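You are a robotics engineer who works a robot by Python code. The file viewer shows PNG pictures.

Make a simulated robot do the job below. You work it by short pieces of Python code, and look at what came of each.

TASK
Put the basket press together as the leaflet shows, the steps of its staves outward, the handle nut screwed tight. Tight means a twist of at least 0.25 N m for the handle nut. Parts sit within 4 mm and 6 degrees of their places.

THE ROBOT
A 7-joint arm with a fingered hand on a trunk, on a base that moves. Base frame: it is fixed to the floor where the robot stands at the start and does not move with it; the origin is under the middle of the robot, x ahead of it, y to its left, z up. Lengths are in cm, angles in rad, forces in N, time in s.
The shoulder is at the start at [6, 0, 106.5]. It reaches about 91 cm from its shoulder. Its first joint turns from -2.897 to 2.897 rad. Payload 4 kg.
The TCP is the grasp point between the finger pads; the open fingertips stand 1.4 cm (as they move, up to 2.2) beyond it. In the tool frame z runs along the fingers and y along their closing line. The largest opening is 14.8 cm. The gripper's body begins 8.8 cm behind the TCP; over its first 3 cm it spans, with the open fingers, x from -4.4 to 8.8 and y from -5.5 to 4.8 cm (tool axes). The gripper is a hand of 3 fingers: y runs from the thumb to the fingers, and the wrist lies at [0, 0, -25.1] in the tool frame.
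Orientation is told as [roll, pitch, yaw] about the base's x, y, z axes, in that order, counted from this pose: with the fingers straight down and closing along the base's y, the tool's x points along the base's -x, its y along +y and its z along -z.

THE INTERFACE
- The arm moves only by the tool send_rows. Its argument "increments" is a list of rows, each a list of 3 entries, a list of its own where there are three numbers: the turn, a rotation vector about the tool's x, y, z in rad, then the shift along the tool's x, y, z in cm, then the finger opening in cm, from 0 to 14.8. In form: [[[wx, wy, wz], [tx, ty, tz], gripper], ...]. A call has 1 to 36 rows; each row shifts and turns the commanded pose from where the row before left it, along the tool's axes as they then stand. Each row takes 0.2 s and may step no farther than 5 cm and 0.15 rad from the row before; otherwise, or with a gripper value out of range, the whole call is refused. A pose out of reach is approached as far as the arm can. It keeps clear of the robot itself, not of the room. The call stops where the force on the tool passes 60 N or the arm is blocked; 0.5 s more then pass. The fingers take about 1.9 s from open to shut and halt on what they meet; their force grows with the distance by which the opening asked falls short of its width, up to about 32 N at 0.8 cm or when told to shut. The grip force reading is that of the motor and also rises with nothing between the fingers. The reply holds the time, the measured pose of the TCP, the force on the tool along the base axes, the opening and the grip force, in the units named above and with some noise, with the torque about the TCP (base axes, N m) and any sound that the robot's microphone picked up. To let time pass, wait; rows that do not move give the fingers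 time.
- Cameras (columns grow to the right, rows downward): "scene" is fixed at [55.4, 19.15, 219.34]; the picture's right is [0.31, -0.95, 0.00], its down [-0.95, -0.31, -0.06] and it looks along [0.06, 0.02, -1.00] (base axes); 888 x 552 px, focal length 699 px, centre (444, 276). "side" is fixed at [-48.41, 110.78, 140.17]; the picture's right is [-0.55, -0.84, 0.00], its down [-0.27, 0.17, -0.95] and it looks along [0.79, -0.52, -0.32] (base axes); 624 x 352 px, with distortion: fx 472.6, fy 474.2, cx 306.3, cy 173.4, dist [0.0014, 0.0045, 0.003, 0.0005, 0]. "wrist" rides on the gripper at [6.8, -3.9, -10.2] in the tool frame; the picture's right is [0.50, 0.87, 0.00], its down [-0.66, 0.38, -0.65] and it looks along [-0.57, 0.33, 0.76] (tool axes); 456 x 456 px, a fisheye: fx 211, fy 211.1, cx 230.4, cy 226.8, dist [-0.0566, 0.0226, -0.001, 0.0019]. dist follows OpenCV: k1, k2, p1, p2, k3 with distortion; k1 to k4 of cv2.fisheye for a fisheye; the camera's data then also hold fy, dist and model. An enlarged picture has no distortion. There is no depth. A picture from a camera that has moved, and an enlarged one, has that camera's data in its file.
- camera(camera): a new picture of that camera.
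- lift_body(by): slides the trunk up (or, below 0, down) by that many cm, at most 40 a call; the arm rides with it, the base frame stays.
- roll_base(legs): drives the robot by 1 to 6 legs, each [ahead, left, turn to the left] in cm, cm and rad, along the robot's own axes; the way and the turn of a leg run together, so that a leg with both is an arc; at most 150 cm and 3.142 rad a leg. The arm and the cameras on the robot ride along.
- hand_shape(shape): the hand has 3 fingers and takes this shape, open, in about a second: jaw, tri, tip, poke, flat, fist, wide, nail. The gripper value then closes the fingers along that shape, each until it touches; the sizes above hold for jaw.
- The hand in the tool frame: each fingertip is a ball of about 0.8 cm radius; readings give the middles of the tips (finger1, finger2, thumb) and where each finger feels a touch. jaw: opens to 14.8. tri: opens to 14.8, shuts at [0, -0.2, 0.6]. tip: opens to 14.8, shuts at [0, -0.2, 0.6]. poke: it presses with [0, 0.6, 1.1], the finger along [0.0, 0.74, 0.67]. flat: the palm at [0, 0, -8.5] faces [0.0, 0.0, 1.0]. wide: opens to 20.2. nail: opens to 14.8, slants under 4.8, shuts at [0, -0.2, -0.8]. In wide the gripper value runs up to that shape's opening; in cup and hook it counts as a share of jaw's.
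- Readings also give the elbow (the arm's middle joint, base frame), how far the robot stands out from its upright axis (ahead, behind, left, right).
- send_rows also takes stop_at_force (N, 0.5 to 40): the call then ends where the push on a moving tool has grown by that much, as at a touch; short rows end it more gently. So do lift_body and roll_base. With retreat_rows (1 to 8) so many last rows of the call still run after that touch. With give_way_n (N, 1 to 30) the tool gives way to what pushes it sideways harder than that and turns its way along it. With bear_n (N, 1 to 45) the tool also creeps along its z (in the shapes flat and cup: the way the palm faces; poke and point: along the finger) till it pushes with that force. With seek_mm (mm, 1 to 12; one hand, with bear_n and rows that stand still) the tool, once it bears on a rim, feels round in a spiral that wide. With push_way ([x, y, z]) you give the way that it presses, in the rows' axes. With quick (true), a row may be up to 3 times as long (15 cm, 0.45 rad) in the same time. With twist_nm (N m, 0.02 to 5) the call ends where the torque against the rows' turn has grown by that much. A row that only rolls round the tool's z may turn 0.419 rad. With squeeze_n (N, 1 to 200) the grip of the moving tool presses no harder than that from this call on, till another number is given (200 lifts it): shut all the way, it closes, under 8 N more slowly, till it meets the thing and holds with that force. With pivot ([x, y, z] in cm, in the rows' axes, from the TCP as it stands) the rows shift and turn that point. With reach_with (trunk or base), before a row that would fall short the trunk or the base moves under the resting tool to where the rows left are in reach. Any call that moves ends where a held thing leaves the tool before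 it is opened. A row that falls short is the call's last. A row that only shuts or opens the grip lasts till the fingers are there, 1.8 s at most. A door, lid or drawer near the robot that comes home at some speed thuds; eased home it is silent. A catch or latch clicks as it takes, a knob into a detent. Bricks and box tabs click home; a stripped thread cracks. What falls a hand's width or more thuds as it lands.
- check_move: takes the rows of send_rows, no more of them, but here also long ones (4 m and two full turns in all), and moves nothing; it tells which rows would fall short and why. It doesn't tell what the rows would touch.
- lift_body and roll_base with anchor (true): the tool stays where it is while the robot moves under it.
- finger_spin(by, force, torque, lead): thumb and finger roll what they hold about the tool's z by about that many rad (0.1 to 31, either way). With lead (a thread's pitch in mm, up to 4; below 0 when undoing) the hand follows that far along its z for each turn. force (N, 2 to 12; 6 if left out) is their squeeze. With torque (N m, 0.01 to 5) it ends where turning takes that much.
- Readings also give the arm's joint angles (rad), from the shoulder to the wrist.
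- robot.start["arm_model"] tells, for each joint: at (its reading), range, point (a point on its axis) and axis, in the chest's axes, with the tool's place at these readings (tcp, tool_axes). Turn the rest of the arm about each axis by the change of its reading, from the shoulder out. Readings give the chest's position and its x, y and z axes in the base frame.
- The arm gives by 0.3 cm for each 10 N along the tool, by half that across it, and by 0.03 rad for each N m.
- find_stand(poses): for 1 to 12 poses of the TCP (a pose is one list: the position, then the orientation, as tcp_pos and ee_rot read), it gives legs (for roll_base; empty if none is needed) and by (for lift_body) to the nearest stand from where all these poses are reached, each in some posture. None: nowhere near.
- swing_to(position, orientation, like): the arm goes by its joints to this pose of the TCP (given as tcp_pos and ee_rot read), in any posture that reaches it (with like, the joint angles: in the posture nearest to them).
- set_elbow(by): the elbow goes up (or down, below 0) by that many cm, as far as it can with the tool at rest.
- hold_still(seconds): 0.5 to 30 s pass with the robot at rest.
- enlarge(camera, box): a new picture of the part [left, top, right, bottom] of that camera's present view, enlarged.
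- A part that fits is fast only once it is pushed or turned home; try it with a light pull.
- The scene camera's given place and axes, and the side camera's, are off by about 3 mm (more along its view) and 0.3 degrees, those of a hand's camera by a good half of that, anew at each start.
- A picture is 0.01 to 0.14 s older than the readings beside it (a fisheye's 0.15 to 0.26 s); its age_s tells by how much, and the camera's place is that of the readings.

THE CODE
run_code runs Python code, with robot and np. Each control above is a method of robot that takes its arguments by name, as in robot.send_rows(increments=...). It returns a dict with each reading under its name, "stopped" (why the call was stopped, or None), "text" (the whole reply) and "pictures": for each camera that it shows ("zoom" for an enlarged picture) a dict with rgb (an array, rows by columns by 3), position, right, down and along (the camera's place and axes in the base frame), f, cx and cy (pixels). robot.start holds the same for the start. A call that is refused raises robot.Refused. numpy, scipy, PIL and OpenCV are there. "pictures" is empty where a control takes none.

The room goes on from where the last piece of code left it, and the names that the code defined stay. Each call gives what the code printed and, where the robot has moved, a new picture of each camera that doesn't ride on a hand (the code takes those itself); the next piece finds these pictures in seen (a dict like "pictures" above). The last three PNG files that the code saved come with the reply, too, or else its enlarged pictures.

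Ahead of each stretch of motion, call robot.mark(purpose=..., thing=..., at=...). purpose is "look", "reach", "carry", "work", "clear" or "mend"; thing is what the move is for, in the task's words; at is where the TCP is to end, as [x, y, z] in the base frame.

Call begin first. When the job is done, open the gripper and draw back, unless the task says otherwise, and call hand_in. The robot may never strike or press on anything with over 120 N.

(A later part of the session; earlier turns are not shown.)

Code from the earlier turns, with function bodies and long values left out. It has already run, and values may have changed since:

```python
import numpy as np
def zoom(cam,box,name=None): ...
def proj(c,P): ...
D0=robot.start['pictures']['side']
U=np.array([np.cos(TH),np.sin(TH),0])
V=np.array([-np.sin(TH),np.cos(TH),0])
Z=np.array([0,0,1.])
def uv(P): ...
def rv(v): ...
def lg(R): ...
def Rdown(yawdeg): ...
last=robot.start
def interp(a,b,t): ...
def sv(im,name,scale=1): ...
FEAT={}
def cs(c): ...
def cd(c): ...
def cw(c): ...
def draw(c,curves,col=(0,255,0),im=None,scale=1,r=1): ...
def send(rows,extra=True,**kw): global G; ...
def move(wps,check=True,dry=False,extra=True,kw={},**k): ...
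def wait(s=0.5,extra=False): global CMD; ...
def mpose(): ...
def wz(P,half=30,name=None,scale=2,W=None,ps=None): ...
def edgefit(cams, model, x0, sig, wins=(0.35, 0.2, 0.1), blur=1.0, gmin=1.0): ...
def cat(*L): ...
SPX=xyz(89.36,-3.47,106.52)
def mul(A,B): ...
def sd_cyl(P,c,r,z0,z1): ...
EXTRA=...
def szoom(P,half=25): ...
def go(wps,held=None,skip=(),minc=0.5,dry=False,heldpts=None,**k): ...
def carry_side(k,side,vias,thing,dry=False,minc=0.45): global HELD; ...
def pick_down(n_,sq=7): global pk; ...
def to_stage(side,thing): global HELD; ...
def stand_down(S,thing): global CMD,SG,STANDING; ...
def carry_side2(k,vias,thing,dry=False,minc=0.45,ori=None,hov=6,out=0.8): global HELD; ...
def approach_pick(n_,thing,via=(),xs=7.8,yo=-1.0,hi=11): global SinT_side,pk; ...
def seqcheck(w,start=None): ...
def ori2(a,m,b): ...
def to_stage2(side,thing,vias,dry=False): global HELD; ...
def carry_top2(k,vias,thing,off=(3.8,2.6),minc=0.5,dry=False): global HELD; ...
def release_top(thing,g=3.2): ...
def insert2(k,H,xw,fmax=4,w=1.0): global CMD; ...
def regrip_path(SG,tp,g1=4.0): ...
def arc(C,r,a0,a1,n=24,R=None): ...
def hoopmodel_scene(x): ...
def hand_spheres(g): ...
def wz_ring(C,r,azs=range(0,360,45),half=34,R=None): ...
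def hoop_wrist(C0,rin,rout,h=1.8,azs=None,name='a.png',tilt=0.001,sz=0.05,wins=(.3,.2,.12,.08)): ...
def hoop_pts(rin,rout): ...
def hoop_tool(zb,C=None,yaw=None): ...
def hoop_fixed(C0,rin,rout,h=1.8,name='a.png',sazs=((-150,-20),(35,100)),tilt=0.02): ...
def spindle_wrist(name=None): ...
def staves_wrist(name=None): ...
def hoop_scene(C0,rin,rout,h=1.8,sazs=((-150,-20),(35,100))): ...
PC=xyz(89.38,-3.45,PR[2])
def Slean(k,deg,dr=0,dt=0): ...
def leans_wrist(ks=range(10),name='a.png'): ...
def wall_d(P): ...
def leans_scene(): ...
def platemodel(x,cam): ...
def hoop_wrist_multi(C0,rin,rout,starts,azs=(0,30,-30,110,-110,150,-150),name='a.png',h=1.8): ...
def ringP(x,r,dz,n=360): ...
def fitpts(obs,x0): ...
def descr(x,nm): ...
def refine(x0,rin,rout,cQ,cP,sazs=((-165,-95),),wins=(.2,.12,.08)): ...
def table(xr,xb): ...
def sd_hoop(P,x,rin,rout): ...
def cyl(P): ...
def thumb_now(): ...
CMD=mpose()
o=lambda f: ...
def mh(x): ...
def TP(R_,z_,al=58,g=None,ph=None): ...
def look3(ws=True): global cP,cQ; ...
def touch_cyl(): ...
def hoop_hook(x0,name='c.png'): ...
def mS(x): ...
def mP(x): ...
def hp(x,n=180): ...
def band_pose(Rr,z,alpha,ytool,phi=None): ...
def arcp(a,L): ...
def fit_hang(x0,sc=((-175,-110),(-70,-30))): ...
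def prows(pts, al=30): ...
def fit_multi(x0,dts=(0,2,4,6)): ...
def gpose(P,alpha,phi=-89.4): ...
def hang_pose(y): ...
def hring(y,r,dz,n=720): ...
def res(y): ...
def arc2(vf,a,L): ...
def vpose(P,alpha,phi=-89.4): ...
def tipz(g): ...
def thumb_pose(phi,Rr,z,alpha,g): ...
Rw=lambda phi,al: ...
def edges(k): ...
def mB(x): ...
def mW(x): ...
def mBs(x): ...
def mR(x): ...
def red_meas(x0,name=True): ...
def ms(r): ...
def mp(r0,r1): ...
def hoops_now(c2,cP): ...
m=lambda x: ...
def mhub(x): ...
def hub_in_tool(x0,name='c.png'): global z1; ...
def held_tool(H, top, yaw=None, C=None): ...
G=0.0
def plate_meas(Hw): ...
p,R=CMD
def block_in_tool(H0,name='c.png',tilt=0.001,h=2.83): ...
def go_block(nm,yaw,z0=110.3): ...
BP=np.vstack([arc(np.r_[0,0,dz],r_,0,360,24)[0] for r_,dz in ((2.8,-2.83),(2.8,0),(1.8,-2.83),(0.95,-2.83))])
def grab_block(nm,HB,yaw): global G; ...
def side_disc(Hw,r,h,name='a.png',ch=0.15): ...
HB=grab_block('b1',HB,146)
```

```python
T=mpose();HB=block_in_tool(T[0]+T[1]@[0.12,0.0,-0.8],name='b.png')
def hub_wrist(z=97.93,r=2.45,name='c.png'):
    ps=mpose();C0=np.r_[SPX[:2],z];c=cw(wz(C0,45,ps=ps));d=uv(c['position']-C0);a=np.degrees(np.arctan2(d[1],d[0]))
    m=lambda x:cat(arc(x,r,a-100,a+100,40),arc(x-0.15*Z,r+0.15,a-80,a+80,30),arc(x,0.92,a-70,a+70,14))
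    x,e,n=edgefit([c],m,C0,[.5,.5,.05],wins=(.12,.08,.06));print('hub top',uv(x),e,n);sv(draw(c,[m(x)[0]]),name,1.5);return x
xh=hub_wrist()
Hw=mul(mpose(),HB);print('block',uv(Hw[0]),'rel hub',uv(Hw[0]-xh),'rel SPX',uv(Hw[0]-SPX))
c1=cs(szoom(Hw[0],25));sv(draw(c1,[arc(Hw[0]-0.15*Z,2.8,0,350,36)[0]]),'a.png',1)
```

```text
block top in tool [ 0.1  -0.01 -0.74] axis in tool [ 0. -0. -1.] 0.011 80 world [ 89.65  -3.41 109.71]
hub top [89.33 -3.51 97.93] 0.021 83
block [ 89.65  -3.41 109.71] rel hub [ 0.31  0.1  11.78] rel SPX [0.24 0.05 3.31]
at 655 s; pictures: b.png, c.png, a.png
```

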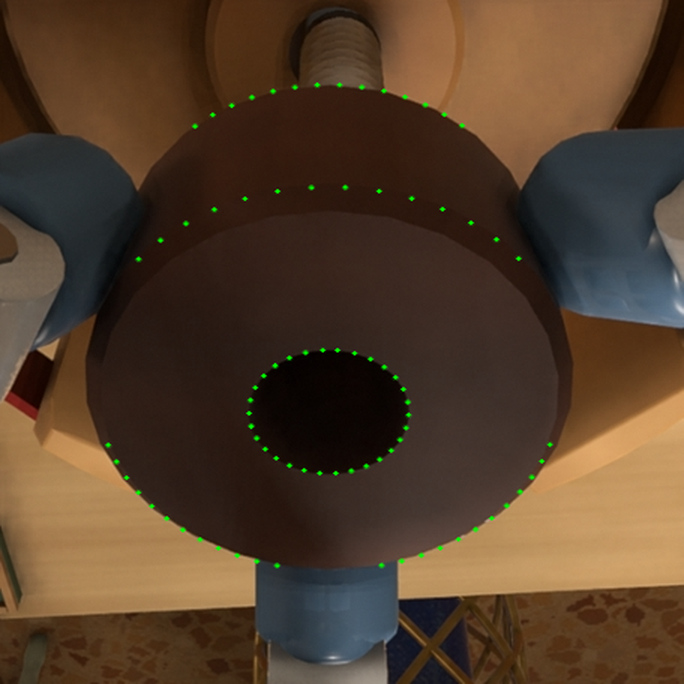

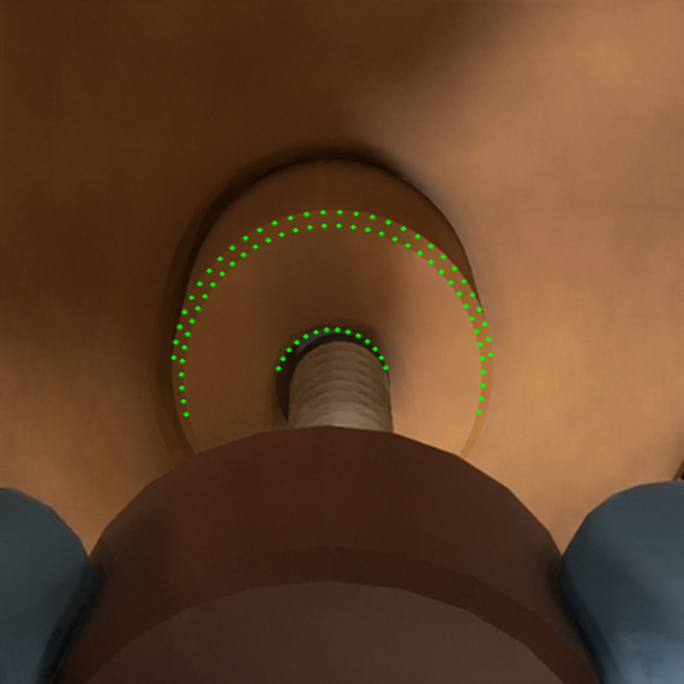

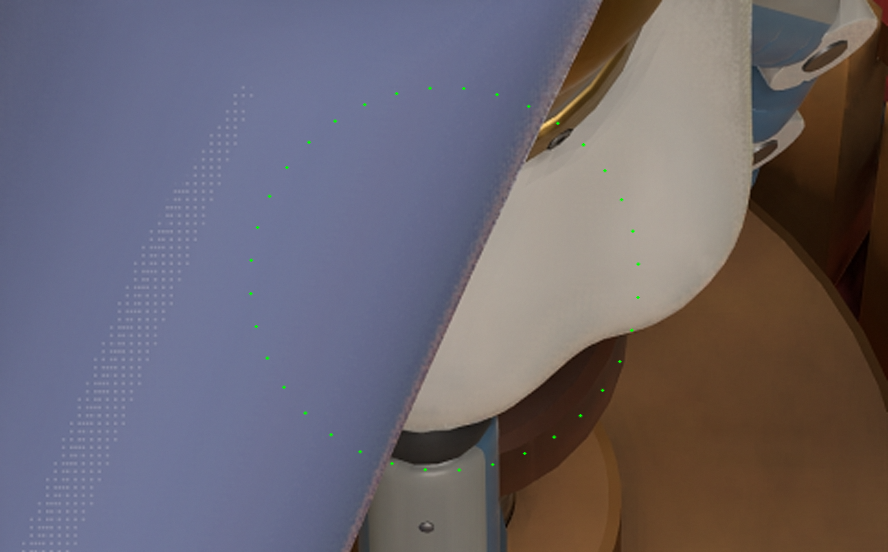

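```python
def lower_on(dxy,ztop,H,nm,F=3,g=0.0,over=0.3):
    p,R=CMD;T=mpose();dz=ztop-mul(T,H)[0][2]-over
    robot.mark(purpose='carry',thing=nm,at=[float(a) for a in T[0]+dxy+dz*Z])
    w=[(p+dxy-0.25*Z,R,g,0.2),(p+dxy+dz*Z,R,g)]
    r=move(w,speed=0.45,end_ease=4,kw=dict(stop_at_force=F));wait(0.5)
    print(last['fingertips'],last.get('touch'),last['gripper_width'],last['grip_force'],'top at',uv(mul(mpose(),H)[0]))
    return r
r=lower_on(-0.25*U-0.13*V,100.76,HB,'brown block')
look3()
```

```text
t 659.5 | uv [ 89.34  -3.57 100.01] rot [-0.002, 0.001, 2.935] F [-0.7, 0.1, 1.1] T [0.01, 0.0, -0.01] w 5.16 gf 8.8 | STOP: stopped in row 8: the force on the tool changed by as much as was asked; the commanded pose now lies on the row's line, as far along as the tool got
  tips [[2.94, 1.47, 0.46], [-2.75, 1.57, 0.55], [0.02, -3.36, 0.49]] q [-0.565, 1.049, -1.115, 1.285, 0.929, 1.344, 1.653] chest [ 27.01  -3.76 114.92] head 0.22
  >> touch : [[2.33, 1.3, 0.53], [-2.15, 1.17, 0.44], [0.0, -2.78, 0.52]]
t 660.0 | uv [ 89.34  -3.57 100.01] rot [-0.002, 0.001, 2.935] F [-0.1, -1.3, 0.9] T [0.02, 0.0, 0.0] w 5.16 gf 8.9 
  >> mean force : [-0.01, -0.54, 0.75]
  >> touch : [[2.43, 1.3, 0.51], [-2.21, 1.19, 0.49], [0.01, -2.83, 0.48]]
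[[2.94, 1.47, 0.46], [-2.75, 1.57, 0.55], [0.02, -3.36, 0.49]] [[2.43, 1.3, 0.51], [-2.21, 1.19, 0.49], [0.01, -2.83, 0.48]] 5.16 8.9 top at [ 89.44  -3.61 100.79]
at 660 s; pictures: scene, side, a.png, b.png, c.png
```

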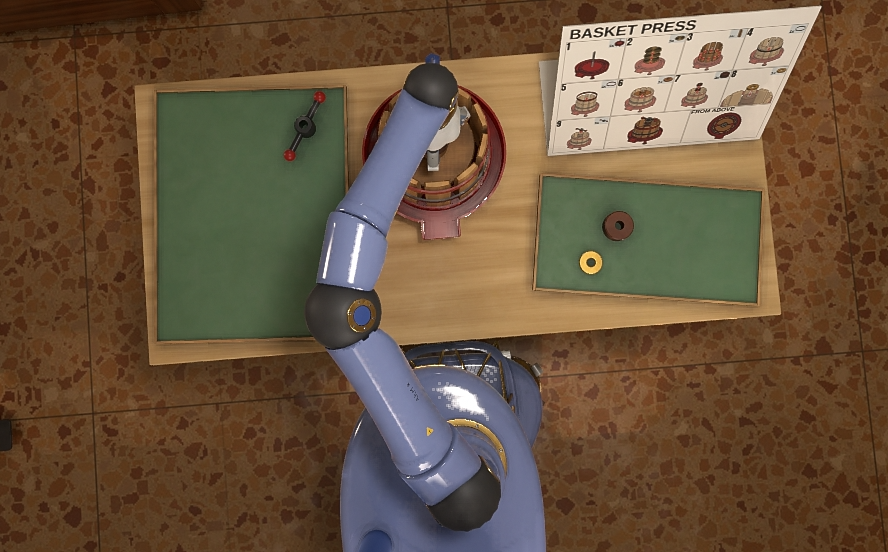

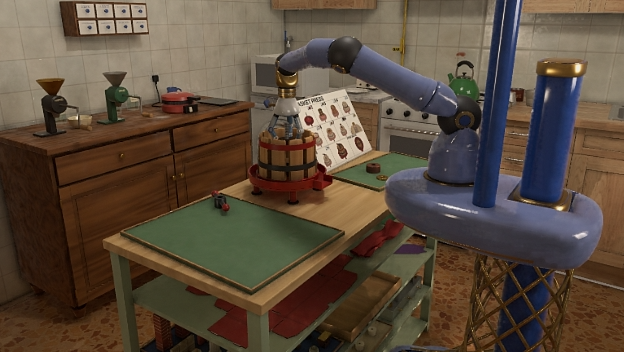

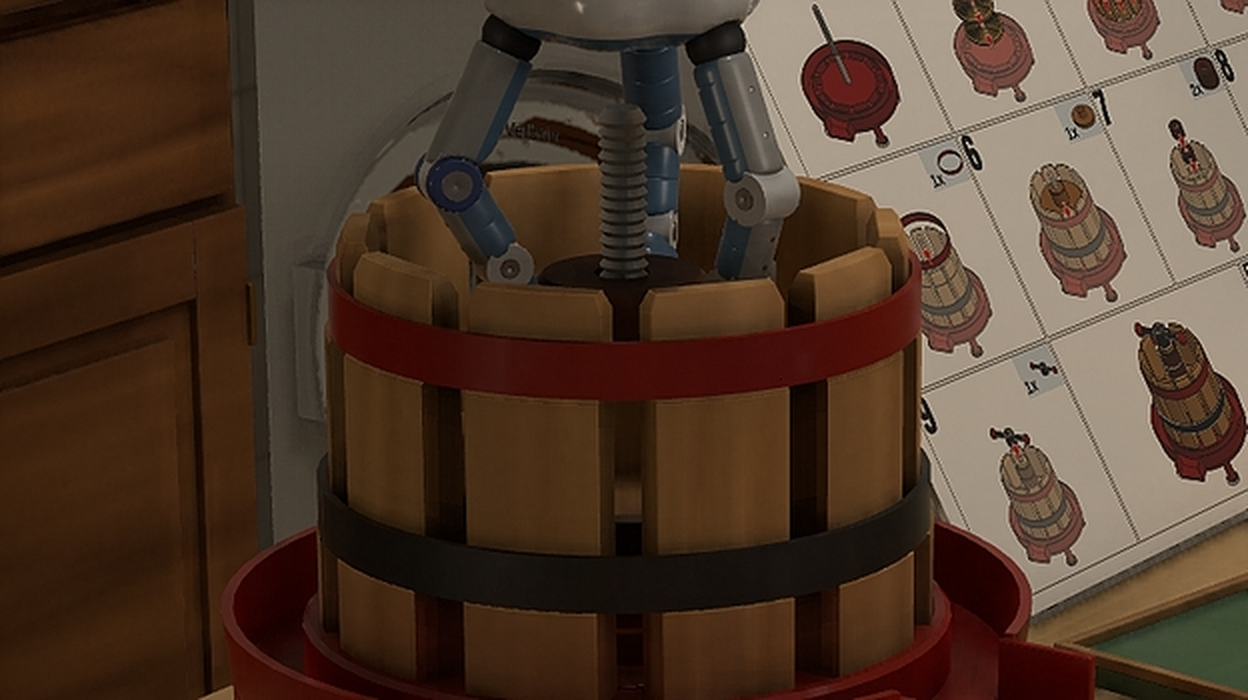

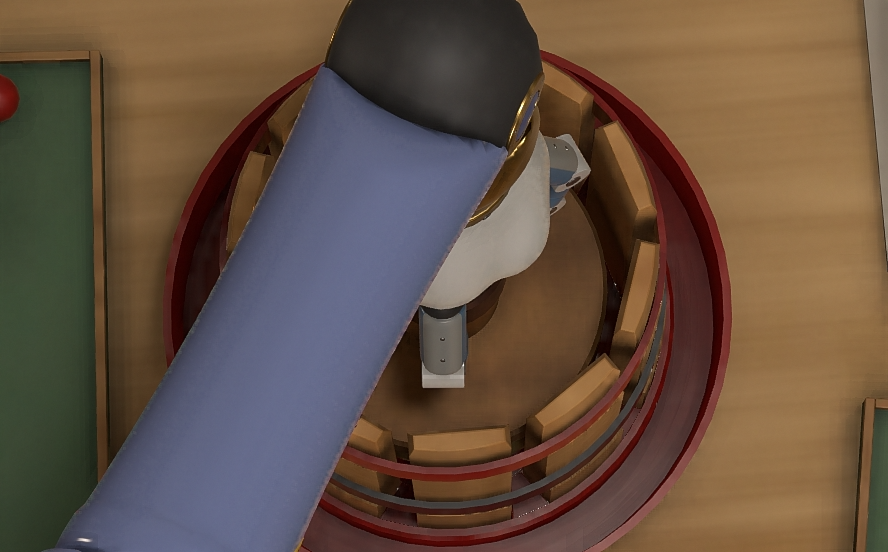

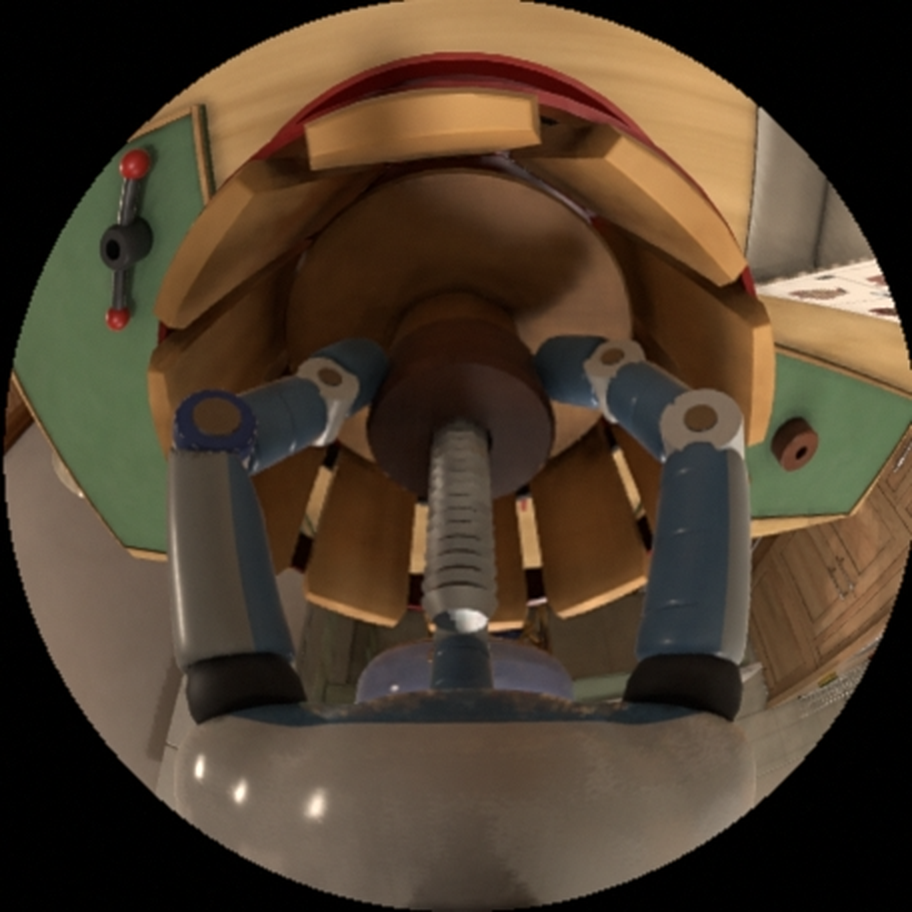

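```python
import inspect
robot.mark(purpose='clear',thing='brown block',at=[float(a) for a in CMD[0]+10.3*Z])
r=send([[[0,0,0],[0,0,0],6.0],[[0,0,0],[0,0,-0.1],6.6]]);print(last['fingertips'],last.get('touch'))
EXTRA['blk']=lambda P: sd_cyl(P,PC,2.8,97.9,100.8)
print(FEAT['b2'],uv(FEAT['b2']))
go_block('b2',146)
HB=block_in_tool(FEAT['b2'])
```

```text
t 661.4 | uv [ 89.4   -3.43 100.19] rot [-0.002, 0.001, 2.935] F [0.2, 0.2, 0.0] T [0.04, 0.0, 0.01] w 6.63 gf 0.1 
  tips [[3.47, 1.96, 0.53], [-3.51, 2.06, 0.54], [-0.02, -4.13, 0.61]] q [-0.567, 1.049, -1.115, 1.283, 0.927, 1.344, 1.656] chest [ 27.01  -3.76 114.92] head 0.22
   at [ 89.37  -3.42 100.13] meas-cmd [ 0.01  0.14 -0.02] [-2.  1.  1.] mrad
[[3.47, 1.96, 0.53], [-3.51, 2.06, 0.54], [-0.02, -4.13, 0.61]] None
[82.33 -6.96 85.7 ] [ 73.43 -37.87  85.7 ]
16 rows; near: {'hand-st2': (1.1, 0.02), 'hand-st5': (1.11, 0.02), 'hand-st8': (1.37, 0.02), 'hand-st9': (1.45, 0.02), 'hand-blk': (0.51, 0.05), 'hand-b2': (1.43, 0.94), 'hand-trayR': (0.45, 1.0)}
t 665.2 | uv [ 73.56 -37.84  85.14] rot [0.002, 0.0, 2.944] F [-0.2, 0.5, -0.2] T [0.01, 0.01, 0.0] w 8.29 gf 0.0 
  tips [[4.26, 2.55, 0.58], [-4.27, 2.47, 0.56], [0.04, -4.97, 0.62]] q [0.131, 1.18, -0.93, 1.504, 1.058, 1.016, 0.808] chest [ 27.03  -3.88 114.9 ] head 0.22
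   at [ 73.57 -37.86  85.18] meas-cmd [0.14 0.01 0.08] [-2.  2.  4.] mrad
t 665.7 | uv [ 73.56 -37.85  85.09] rot [0.002, 0.0, 2.944] F [0.0, -0.1, 0.6] T [-0.01, 0.03, 0.01] w 8.29 gf 0.1 
  >> mean force : [0.04, -0.11, 0.0]
block top in tool [-0.02  0.12 -0.51] axis in tool [-0.  0. -1.] 0.012 82 world [ 73.48 -37.97  85.64]
at 666 s; pictures: scene, side, c.png
```

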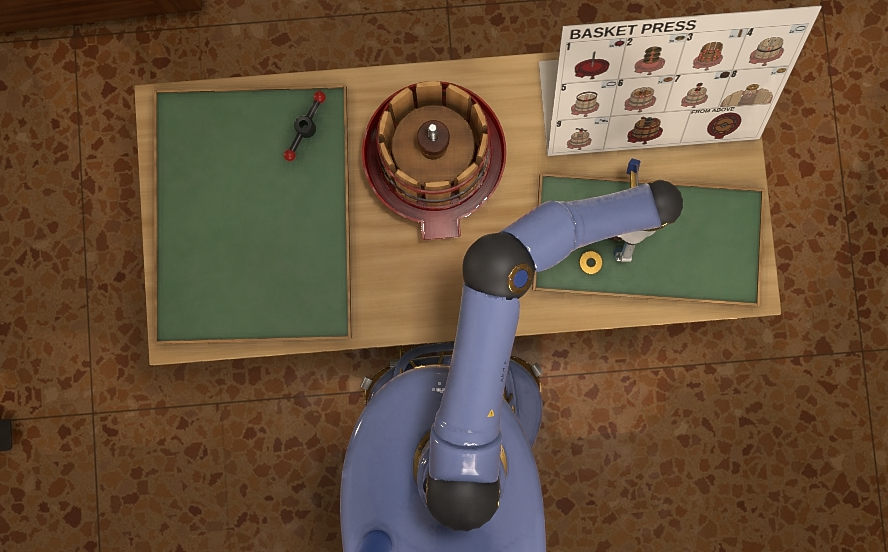

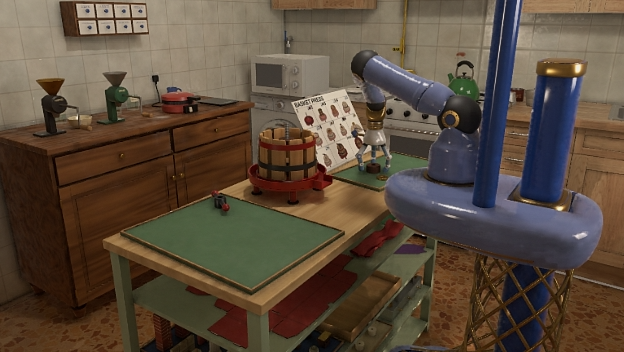

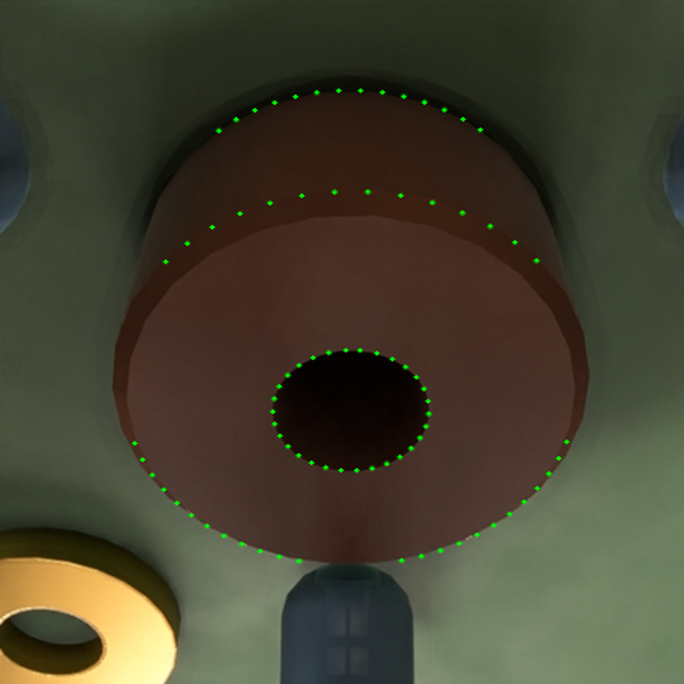

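```python
ps=mpose();W0=FEAT['w'];cWa=cw(wz(W0,30,ps=ps));sv(cWa['rgb'],'a.png',1.5)
cWs=cs(szoom(W0,24));sv(cWs['rgb'],'b.png',1)
print(uv(W0))
HB=grab_block('b2',HB,146)
T=mpose();HB=block_in_tool(T[0]+T[1]@[0.1,0,-0.8])
```

```text
[ 66.84 -32.22  83.61]
[-0.01  0.09  0.19]
t 667.6 | uv [ 73.59 -38.02  84.98] rot [0.002, 0.0, 2.944] F [1.3, 0.0, 0.4] T [-0.03, -0.01, -0.02] w 5.22 gf 9.5 
  tips [[2.89, 1.64, 0.6], [-2.87, 1.68, 0.65], [-0.01, -3.35, 0.64]] q [0.134, 1.183, -0.929, 1.501, 1.058, 1.016, 0.808] chest [ 27.04  -3.88 114.9 ] head 0.22
  >> mean force : [-0.27, -0.09, 0.0]
  >> touch : [[2.33, 1.51, 0.65], [-2.4, 1.32, 0.58], [0.08, -2.84, 0.58]]
   at [ 73.58 -38.05  84.96] meas-cmd [ 0.14 -0.12  0.01] [-0.  1.  2.] mrad
[[2.89, 1.64, 0.6], [-2.87, 1.68, 0.65], [-0.01, -3.35, 0.64]] [[2.33, 1.51, 0.65], [-2.4, 1.32, 0.58], [0.08, -2.84, 0.58]] 5.22 9.5
block top in tool [ 0.01  0.09 -0.61] axis in tool [-0.  0. -1.] 0.01 82 world [ 73.54 -38.13  85.57]
15 rows; near: {'held-table': (1.09, 0.02), 'hand-trayR': (0.6, 0.02), 'held-trayR': (-0.26, 0.02), 'held-spindle': (0.67, 1.0)}
ok 15 rows
t 671.1 | uv [ 89.41  -3.44 109.4 ] rot [0.004, 0.0, 2.944] F [0.4, 0.1, -0.8] T [0.04, -0.02, 0.0] w 5.21 gf 8.4 
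  tips [[2.86, 1.63, 0.56], [-2.87, 1.61, 0.49], [-0.01, -3.24, 0.52]] q [-0.538, 0.953, -1.168, 1.126, 0.846, 1.532, 1.721] chest [ 27.02  -3.8  114.95] head 0.22
  >> touch : [[2.43, 1.38, 0.47], [-2.4, 1.29, 0.62], [0.14, -2.75, 0.48]]
   at [ 89.41  -3.51 109.42] meas-cmd [-0.04 -0.13  0.1 ] [-1.  1.  4.] mrad
t 671.6 | uv [ 89.41  -3.45 109.42] rot [0.002, 0.0, 2.944] F [0.3, -0.6, -1.0] T [0.02, 0.0, -0.02] w 5.21 gf 8.9 
  >> mean force : [0.2, -0.08, -0.5]
  >> touch : [[2.39, 1.4, 0.5], [-2.44, 1.33, 0.53], [0.1, -2.84, 0.45]]
[[2.86, 1.63, 0.56], [-2.87, 1.61, 0.49], [-0.01, -3.24, 0.52]] [[2.39, 1.4, 0.5], [-2.44, 1.33, 0.53], [0.1, -2.84, 0.45]] 5.21 8.9
block top in tool [ 0.01  0.08 -0.69] axis in tool [-0.  0. -1.] 0.012 82 world [ 89.37  -3.6  110.12]
block top in tool [ 0.02  0.07 -0.7 ] axis in tool [-0.  0. -1.] 0.011 81 world [ 89.38  -3.59 110.13]
at 672 s; pictures: scene, side, a.png, b.png, c.png
```

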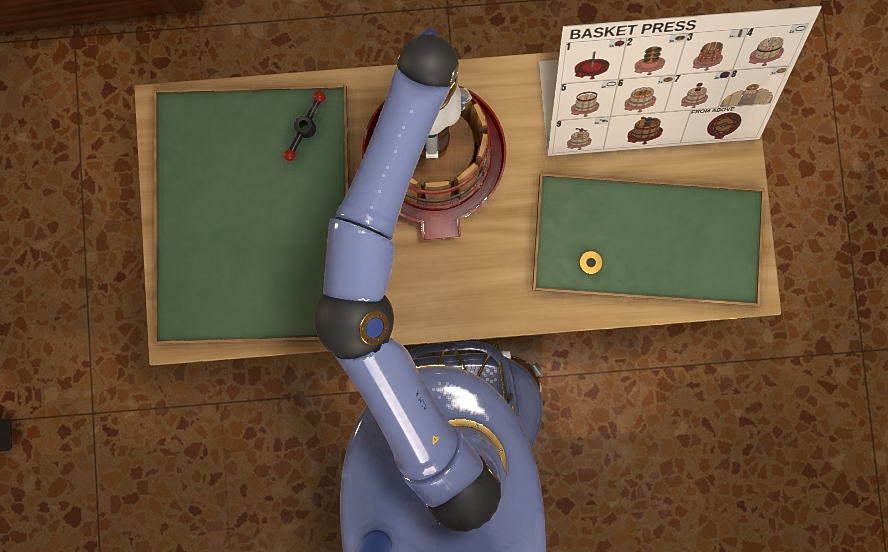

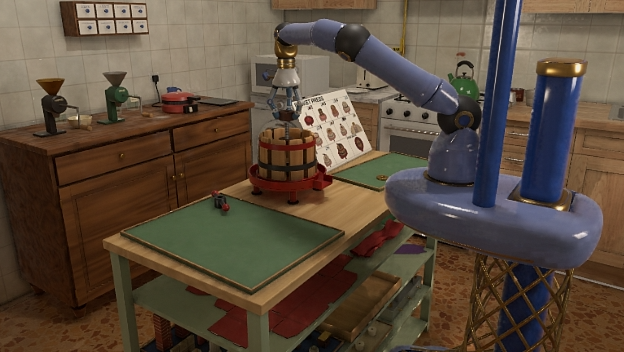

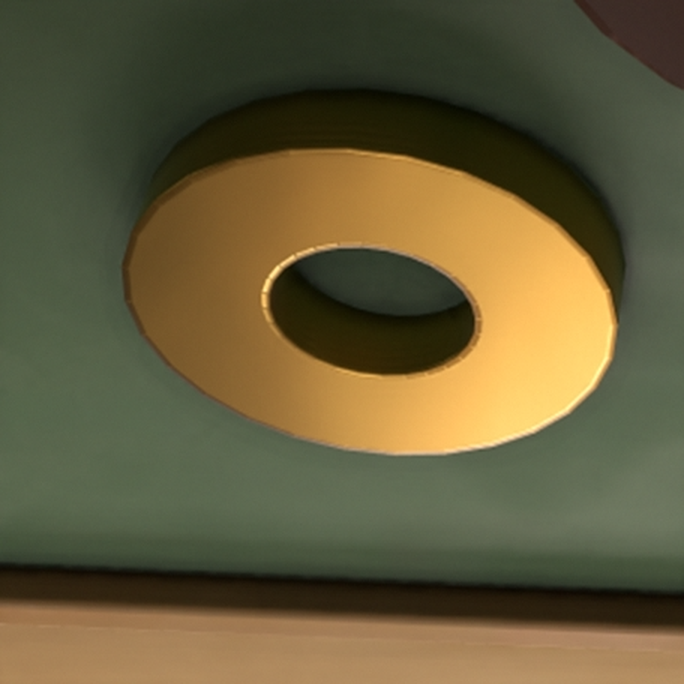

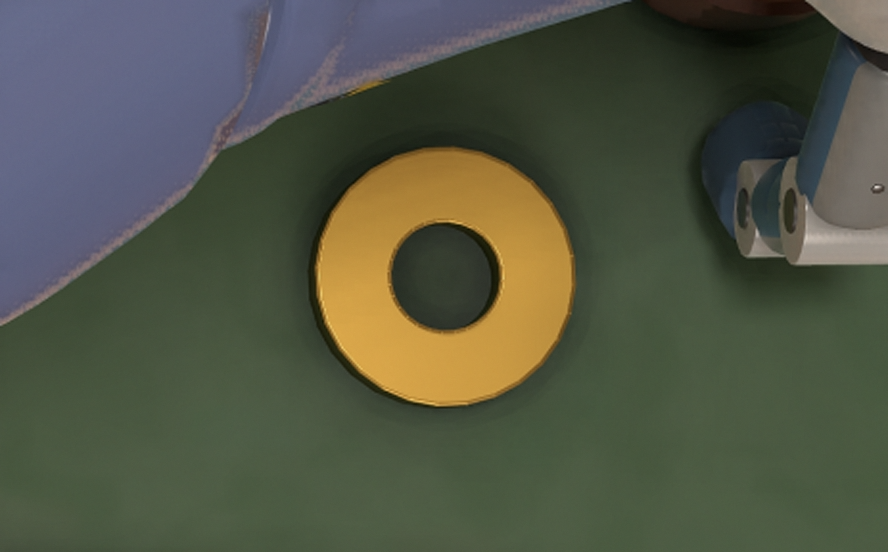

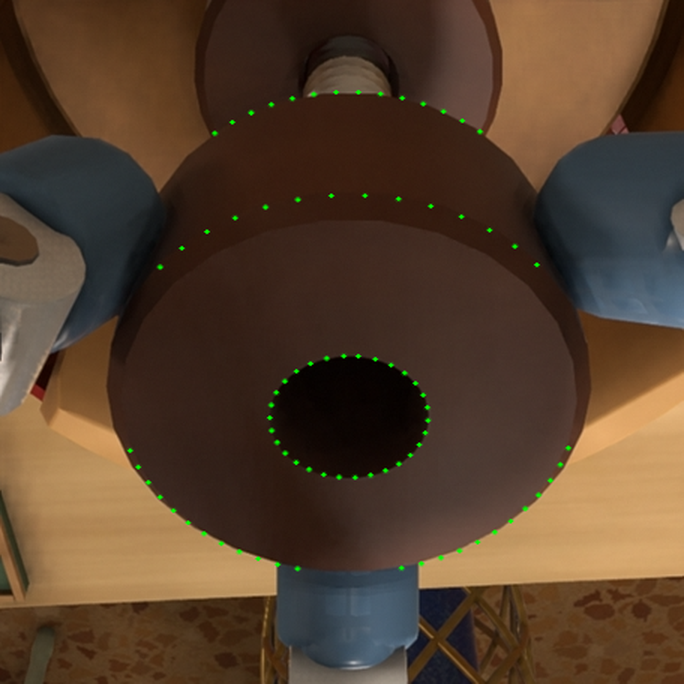

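```python
x2=side_disc(mul(mpose(),HB),2.8,2.83)
```

```text
wrist [-0.03 -0.14  3.73] side [ 0.03 -0.03  3.82] [-0.45 -0.86] 0.011
at 672 s; pictures: a.png
```

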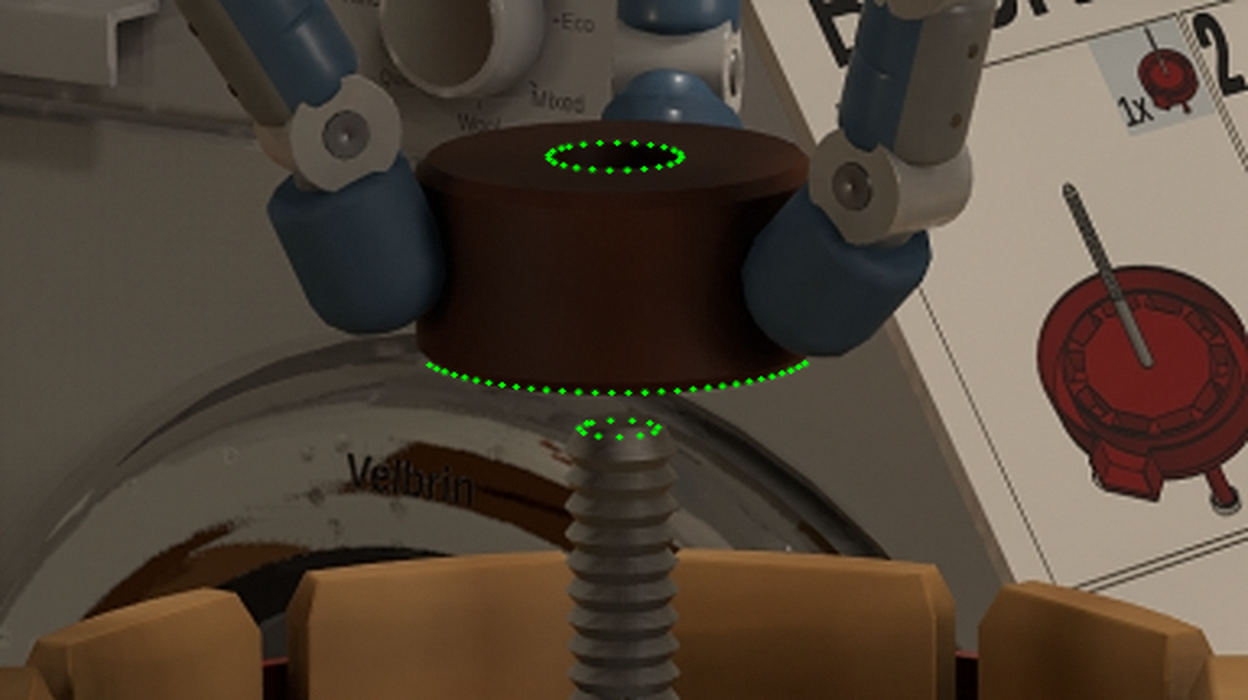

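```python
r=lower_on(0.0*U+0.06*V,103.6,HB,'brown block');print(r['stopped']);look3()
```

```text
t 675.1 | uv [ 89.34  -3.28 102.97] rot [0.002, 0.0, 2.944] F [0.4, -0.2, 1.0] T [0.03, 0.01, 0.0] w 5.21 gf 8.7 | STOP: stopped in row 7: the force on the tool changed by as much as was asked; the commanded pose now lies on the row's line, as far along as the tool got
  tips [[2.96, 1.59, 0.54], [-2.87, 1.61, 0.49], [-0.01, -3.24, 0.52]] q [-0.56, 1.005, -1.114, 1.248, 0.878, 1.388, 1.677] chest [ 27.    -3.8  114.95] head 0.22
  >> touch : [[2.39, 1.36, 0.56], [-2.39, 1.31, 0.49], [0.09, -2.9, 0.45]]
t 675.6 | uv [ 89.34  -3.28 102.98] rot [0.002, 0.0, 2.944] F [-1.2, -0.2, 0.4] T [0.02, 0.0, -0.01] w 5.21 gf 8.6 
  >> mean force : [-0.49, -0.07, 1.61]
  >> touch : [[2.41, 1.38, 0.5], [-2.42, 1.29, 0.53], [0.06, -2.8, 0.52]]
[[2.96, 1.59, 0.54], [-2.87, 1.61, 0.49], [-0.01, -3.24, 0.52]] [[2.41, 1.38, 0.5], [-2.42, 1.29, 0.53], [0.06, -2.8, 0.52]] 5.21 8.6 top at [ 89.28  -3.43 103.62]
stopped in row 7: the force on the tool changed by as much as was asked; the commanded pose now lies on the row's line, as far along as the tool got
at 676 s; pictures: scene, side, a.png, b.png, c.png
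```

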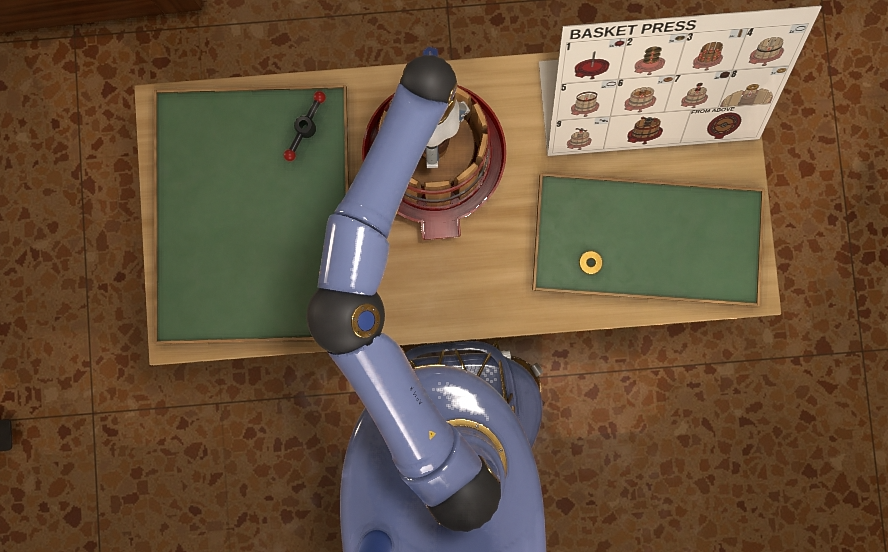

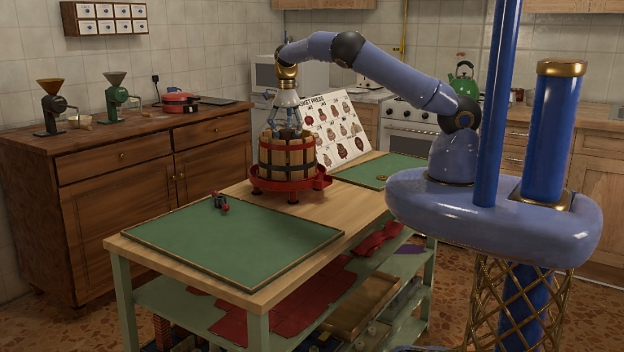

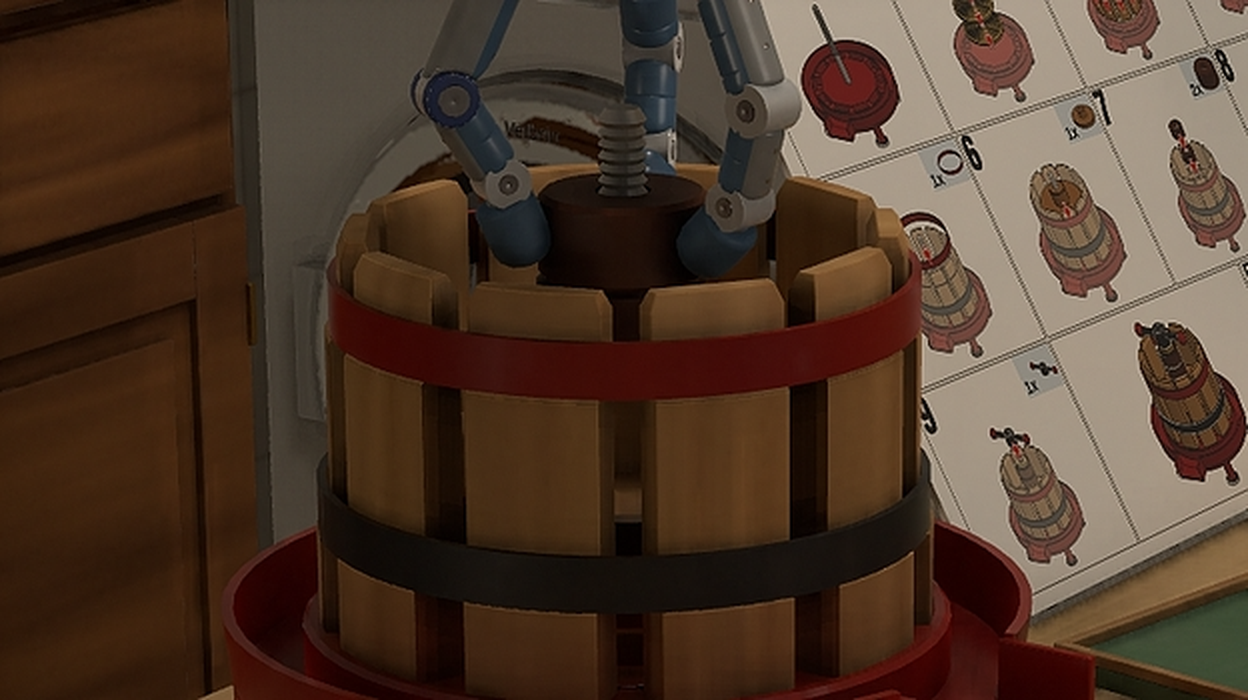

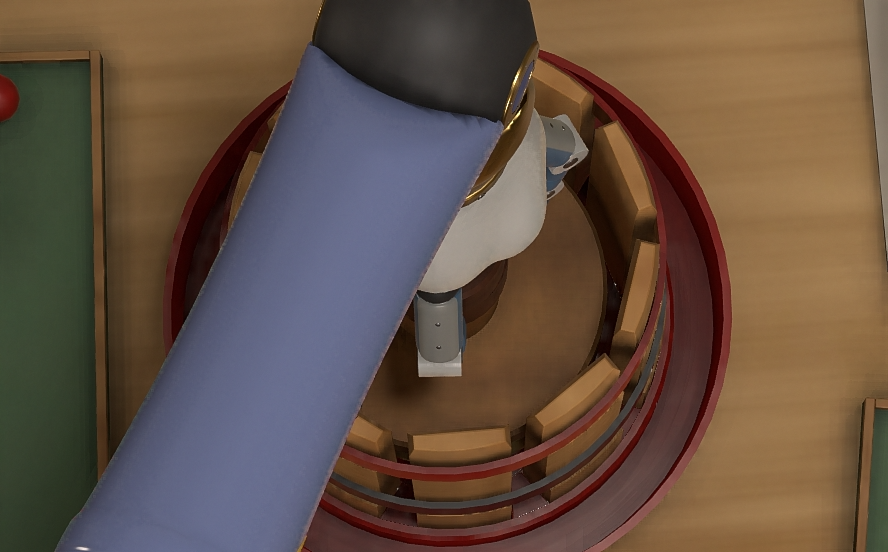

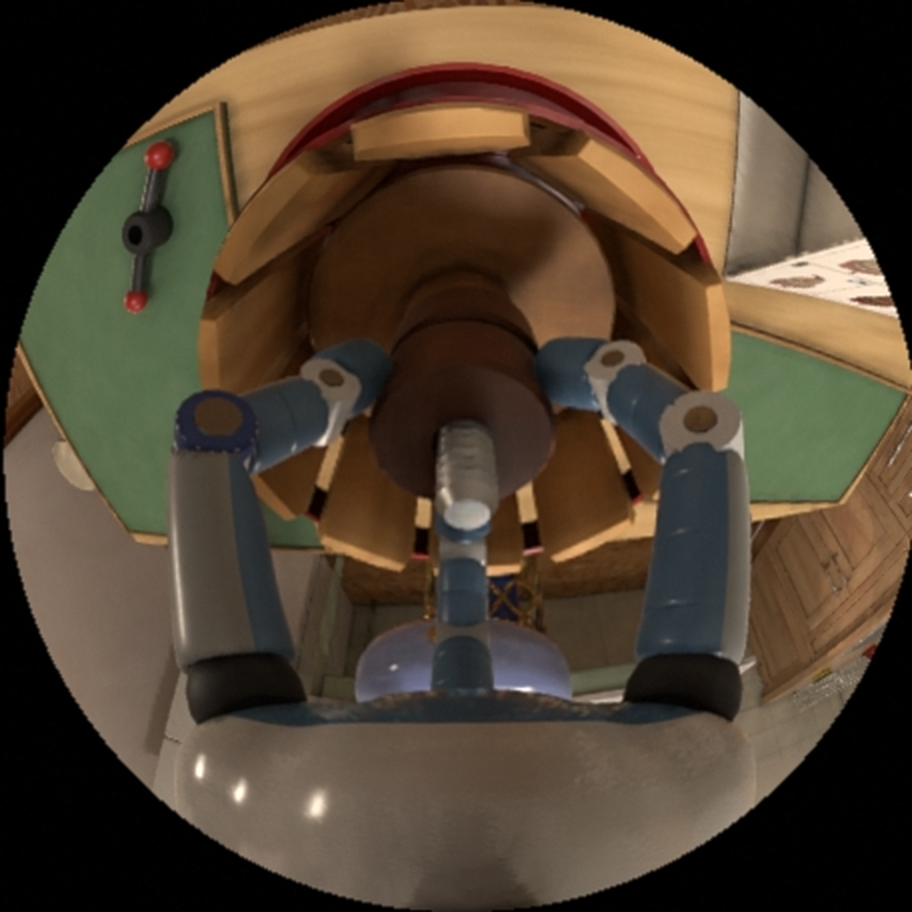

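```python
import types
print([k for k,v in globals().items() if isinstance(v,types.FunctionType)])
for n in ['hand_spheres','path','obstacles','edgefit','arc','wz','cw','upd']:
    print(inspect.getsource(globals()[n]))
cam=cWa['position'];d=uv(cam-W0);a=np.degrees(np.arctan2(d[1],d[0]))
def m(x):
    C=x[:3];r,h,ri=x[3:6]
    return cat(arc(C,r,0,350,36),arc(C,ri,0,350,24),arc(C-h*Z,r,a-50,a+50,16),arc(C-h*Z,ri,a+140,a+220,10))
x,e,n=edgefit([cWa],m,np.r_[W0,2.19,0.8,0.92],[.5,.5,.03,.2,.2,.1],wins=(.3,.2,.12,.08));print(uv(x[:3]),x[3:],e,n)
sv(draw(cWa,[m(x)[0]]),'a.png',1.5)
```

```text
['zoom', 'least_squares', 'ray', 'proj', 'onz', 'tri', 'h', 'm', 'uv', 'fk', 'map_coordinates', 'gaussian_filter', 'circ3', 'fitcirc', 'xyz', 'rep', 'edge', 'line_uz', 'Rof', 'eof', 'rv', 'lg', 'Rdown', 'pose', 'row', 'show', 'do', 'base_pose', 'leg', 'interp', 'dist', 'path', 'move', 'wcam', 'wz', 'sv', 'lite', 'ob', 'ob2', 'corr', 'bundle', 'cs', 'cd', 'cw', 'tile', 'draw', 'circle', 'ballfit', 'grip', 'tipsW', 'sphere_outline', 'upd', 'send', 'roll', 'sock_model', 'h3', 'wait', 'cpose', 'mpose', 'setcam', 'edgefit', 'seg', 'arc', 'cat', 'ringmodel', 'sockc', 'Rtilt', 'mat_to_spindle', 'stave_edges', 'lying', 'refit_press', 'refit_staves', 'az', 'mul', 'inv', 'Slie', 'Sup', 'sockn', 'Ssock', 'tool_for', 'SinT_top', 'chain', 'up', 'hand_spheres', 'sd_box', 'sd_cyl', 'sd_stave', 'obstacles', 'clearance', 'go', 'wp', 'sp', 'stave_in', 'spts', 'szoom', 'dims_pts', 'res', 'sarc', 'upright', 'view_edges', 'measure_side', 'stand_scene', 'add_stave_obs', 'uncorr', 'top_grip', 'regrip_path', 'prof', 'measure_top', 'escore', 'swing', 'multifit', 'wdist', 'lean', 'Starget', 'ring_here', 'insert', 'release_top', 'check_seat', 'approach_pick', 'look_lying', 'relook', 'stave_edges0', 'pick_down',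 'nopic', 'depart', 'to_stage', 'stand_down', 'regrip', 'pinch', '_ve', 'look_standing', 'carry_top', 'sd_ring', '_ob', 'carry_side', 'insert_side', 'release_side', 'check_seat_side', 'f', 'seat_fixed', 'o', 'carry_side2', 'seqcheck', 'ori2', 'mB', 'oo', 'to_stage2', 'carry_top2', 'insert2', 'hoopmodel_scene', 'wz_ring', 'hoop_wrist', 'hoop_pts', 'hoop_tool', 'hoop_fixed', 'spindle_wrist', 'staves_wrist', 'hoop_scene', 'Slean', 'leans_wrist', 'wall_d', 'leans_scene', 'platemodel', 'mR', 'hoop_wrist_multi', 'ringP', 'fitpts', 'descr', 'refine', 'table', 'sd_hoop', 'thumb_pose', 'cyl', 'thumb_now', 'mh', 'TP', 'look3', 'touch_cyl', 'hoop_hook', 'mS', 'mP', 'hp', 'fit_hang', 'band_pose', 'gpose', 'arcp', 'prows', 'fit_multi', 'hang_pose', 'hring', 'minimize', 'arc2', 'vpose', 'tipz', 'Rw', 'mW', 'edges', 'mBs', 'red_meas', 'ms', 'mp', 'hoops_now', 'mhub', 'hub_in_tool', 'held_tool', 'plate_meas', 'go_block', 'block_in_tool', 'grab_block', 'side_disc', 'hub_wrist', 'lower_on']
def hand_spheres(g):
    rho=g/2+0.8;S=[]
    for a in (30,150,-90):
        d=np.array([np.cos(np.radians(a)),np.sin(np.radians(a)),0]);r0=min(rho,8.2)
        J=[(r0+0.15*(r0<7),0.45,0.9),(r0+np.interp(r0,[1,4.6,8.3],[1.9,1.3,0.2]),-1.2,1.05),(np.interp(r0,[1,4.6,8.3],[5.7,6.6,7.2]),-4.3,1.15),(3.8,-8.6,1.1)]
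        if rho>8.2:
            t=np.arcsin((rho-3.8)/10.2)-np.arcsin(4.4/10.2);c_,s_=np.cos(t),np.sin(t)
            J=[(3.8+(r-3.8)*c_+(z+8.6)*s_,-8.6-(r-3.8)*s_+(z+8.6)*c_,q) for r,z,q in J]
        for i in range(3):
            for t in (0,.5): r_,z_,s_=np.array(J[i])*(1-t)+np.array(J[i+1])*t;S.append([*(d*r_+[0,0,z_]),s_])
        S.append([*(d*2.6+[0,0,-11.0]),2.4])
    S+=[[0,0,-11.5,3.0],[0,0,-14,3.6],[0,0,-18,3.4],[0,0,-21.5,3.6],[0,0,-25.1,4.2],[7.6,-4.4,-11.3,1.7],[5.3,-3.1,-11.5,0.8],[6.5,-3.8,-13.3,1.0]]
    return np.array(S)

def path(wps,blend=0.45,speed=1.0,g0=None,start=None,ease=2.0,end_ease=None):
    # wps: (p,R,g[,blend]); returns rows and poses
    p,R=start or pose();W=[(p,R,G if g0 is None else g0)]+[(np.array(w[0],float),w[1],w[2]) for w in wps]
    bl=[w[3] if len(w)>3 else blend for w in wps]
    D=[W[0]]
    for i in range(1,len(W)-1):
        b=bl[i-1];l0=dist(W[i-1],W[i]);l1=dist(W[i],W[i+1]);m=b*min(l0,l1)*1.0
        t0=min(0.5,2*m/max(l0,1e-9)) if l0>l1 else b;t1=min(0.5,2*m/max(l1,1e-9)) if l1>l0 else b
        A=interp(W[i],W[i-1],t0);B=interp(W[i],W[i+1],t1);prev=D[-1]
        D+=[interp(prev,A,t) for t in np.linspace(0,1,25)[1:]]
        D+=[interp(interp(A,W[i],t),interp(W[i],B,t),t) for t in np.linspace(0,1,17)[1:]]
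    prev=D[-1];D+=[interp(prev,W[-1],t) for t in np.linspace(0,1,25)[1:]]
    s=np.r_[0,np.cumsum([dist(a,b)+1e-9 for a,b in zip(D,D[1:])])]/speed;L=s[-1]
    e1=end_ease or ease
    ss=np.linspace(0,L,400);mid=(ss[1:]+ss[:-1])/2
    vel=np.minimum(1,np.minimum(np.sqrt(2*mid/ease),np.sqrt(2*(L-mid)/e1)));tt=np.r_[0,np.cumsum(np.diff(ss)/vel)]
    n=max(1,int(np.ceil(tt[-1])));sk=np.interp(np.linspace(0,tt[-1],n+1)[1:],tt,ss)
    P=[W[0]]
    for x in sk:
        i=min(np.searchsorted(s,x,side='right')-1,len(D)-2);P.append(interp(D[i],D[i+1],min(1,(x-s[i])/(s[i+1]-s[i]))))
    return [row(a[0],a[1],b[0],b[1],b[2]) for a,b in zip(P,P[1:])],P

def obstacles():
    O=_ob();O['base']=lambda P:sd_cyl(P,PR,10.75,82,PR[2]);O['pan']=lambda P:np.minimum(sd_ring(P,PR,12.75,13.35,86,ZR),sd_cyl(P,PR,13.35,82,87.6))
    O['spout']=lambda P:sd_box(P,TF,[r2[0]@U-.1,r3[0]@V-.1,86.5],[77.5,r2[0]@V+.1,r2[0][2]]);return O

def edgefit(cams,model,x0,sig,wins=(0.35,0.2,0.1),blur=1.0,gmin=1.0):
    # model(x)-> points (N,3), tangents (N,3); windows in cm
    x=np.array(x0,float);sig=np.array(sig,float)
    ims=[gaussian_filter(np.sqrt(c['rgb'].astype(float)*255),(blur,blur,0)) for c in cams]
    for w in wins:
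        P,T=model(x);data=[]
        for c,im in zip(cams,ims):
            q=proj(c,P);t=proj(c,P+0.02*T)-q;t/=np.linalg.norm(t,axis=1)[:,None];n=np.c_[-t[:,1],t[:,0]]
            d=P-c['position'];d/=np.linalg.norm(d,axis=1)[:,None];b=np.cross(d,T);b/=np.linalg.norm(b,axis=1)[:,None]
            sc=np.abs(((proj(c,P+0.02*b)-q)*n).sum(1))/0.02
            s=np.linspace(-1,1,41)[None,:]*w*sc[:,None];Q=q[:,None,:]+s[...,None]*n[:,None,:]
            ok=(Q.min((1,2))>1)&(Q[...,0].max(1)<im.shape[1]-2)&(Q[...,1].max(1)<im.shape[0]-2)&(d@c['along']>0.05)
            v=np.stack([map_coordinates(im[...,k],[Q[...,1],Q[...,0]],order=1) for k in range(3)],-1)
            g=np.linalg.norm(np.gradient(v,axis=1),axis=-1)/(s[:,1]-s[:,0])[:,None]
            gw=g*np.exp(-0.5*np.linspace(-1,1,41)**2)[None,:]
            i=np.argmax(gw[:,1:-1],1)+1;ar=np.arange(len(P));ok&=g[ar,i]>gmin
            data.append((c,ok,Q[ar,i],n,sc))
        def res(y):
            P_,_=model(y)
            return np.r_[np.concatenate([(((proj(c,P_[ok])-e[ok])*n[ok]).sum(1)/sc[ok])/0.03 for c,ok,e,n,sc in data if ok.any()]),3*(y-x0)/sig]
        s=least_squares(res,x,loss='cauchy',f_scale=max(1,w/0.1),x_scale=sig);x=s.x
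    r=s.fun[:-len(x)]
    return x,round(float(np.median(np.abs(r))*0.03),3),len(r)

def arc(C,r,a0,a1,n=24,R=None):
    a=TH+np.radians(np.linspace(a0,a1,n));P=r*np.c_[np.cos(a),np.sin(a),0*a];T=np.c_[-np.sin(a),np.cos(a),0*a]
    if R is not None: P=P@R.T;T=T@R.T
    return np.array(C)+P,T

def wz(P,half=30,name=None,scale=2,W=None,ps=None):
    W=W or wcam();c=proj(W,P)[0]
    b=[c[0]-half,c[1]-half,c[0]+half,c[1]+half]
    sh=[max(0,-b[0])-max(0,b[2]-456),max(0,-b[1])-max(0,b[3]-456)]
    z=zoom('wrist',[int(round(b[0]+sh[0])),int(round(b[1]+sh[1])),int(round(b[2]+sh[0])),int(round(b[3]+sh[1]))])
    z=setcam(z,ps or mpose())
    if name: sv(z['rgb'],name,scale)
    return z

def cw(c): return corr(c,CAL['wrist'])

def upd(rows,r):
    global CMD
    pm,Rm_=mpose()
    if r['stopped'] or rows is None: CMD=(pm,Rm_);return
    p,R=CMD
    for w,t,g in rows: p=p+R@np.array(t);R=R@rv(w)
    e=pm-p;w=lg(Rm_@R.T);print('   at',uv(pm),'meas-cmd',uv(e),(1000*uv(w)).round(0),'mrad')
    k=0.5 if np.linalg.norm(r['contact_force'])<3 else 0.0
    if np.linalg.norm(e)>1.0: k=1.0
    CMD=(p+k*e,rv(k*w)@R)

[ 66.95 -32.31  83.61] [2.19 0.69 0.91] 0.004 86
at 676 s; pictures: a.png
```

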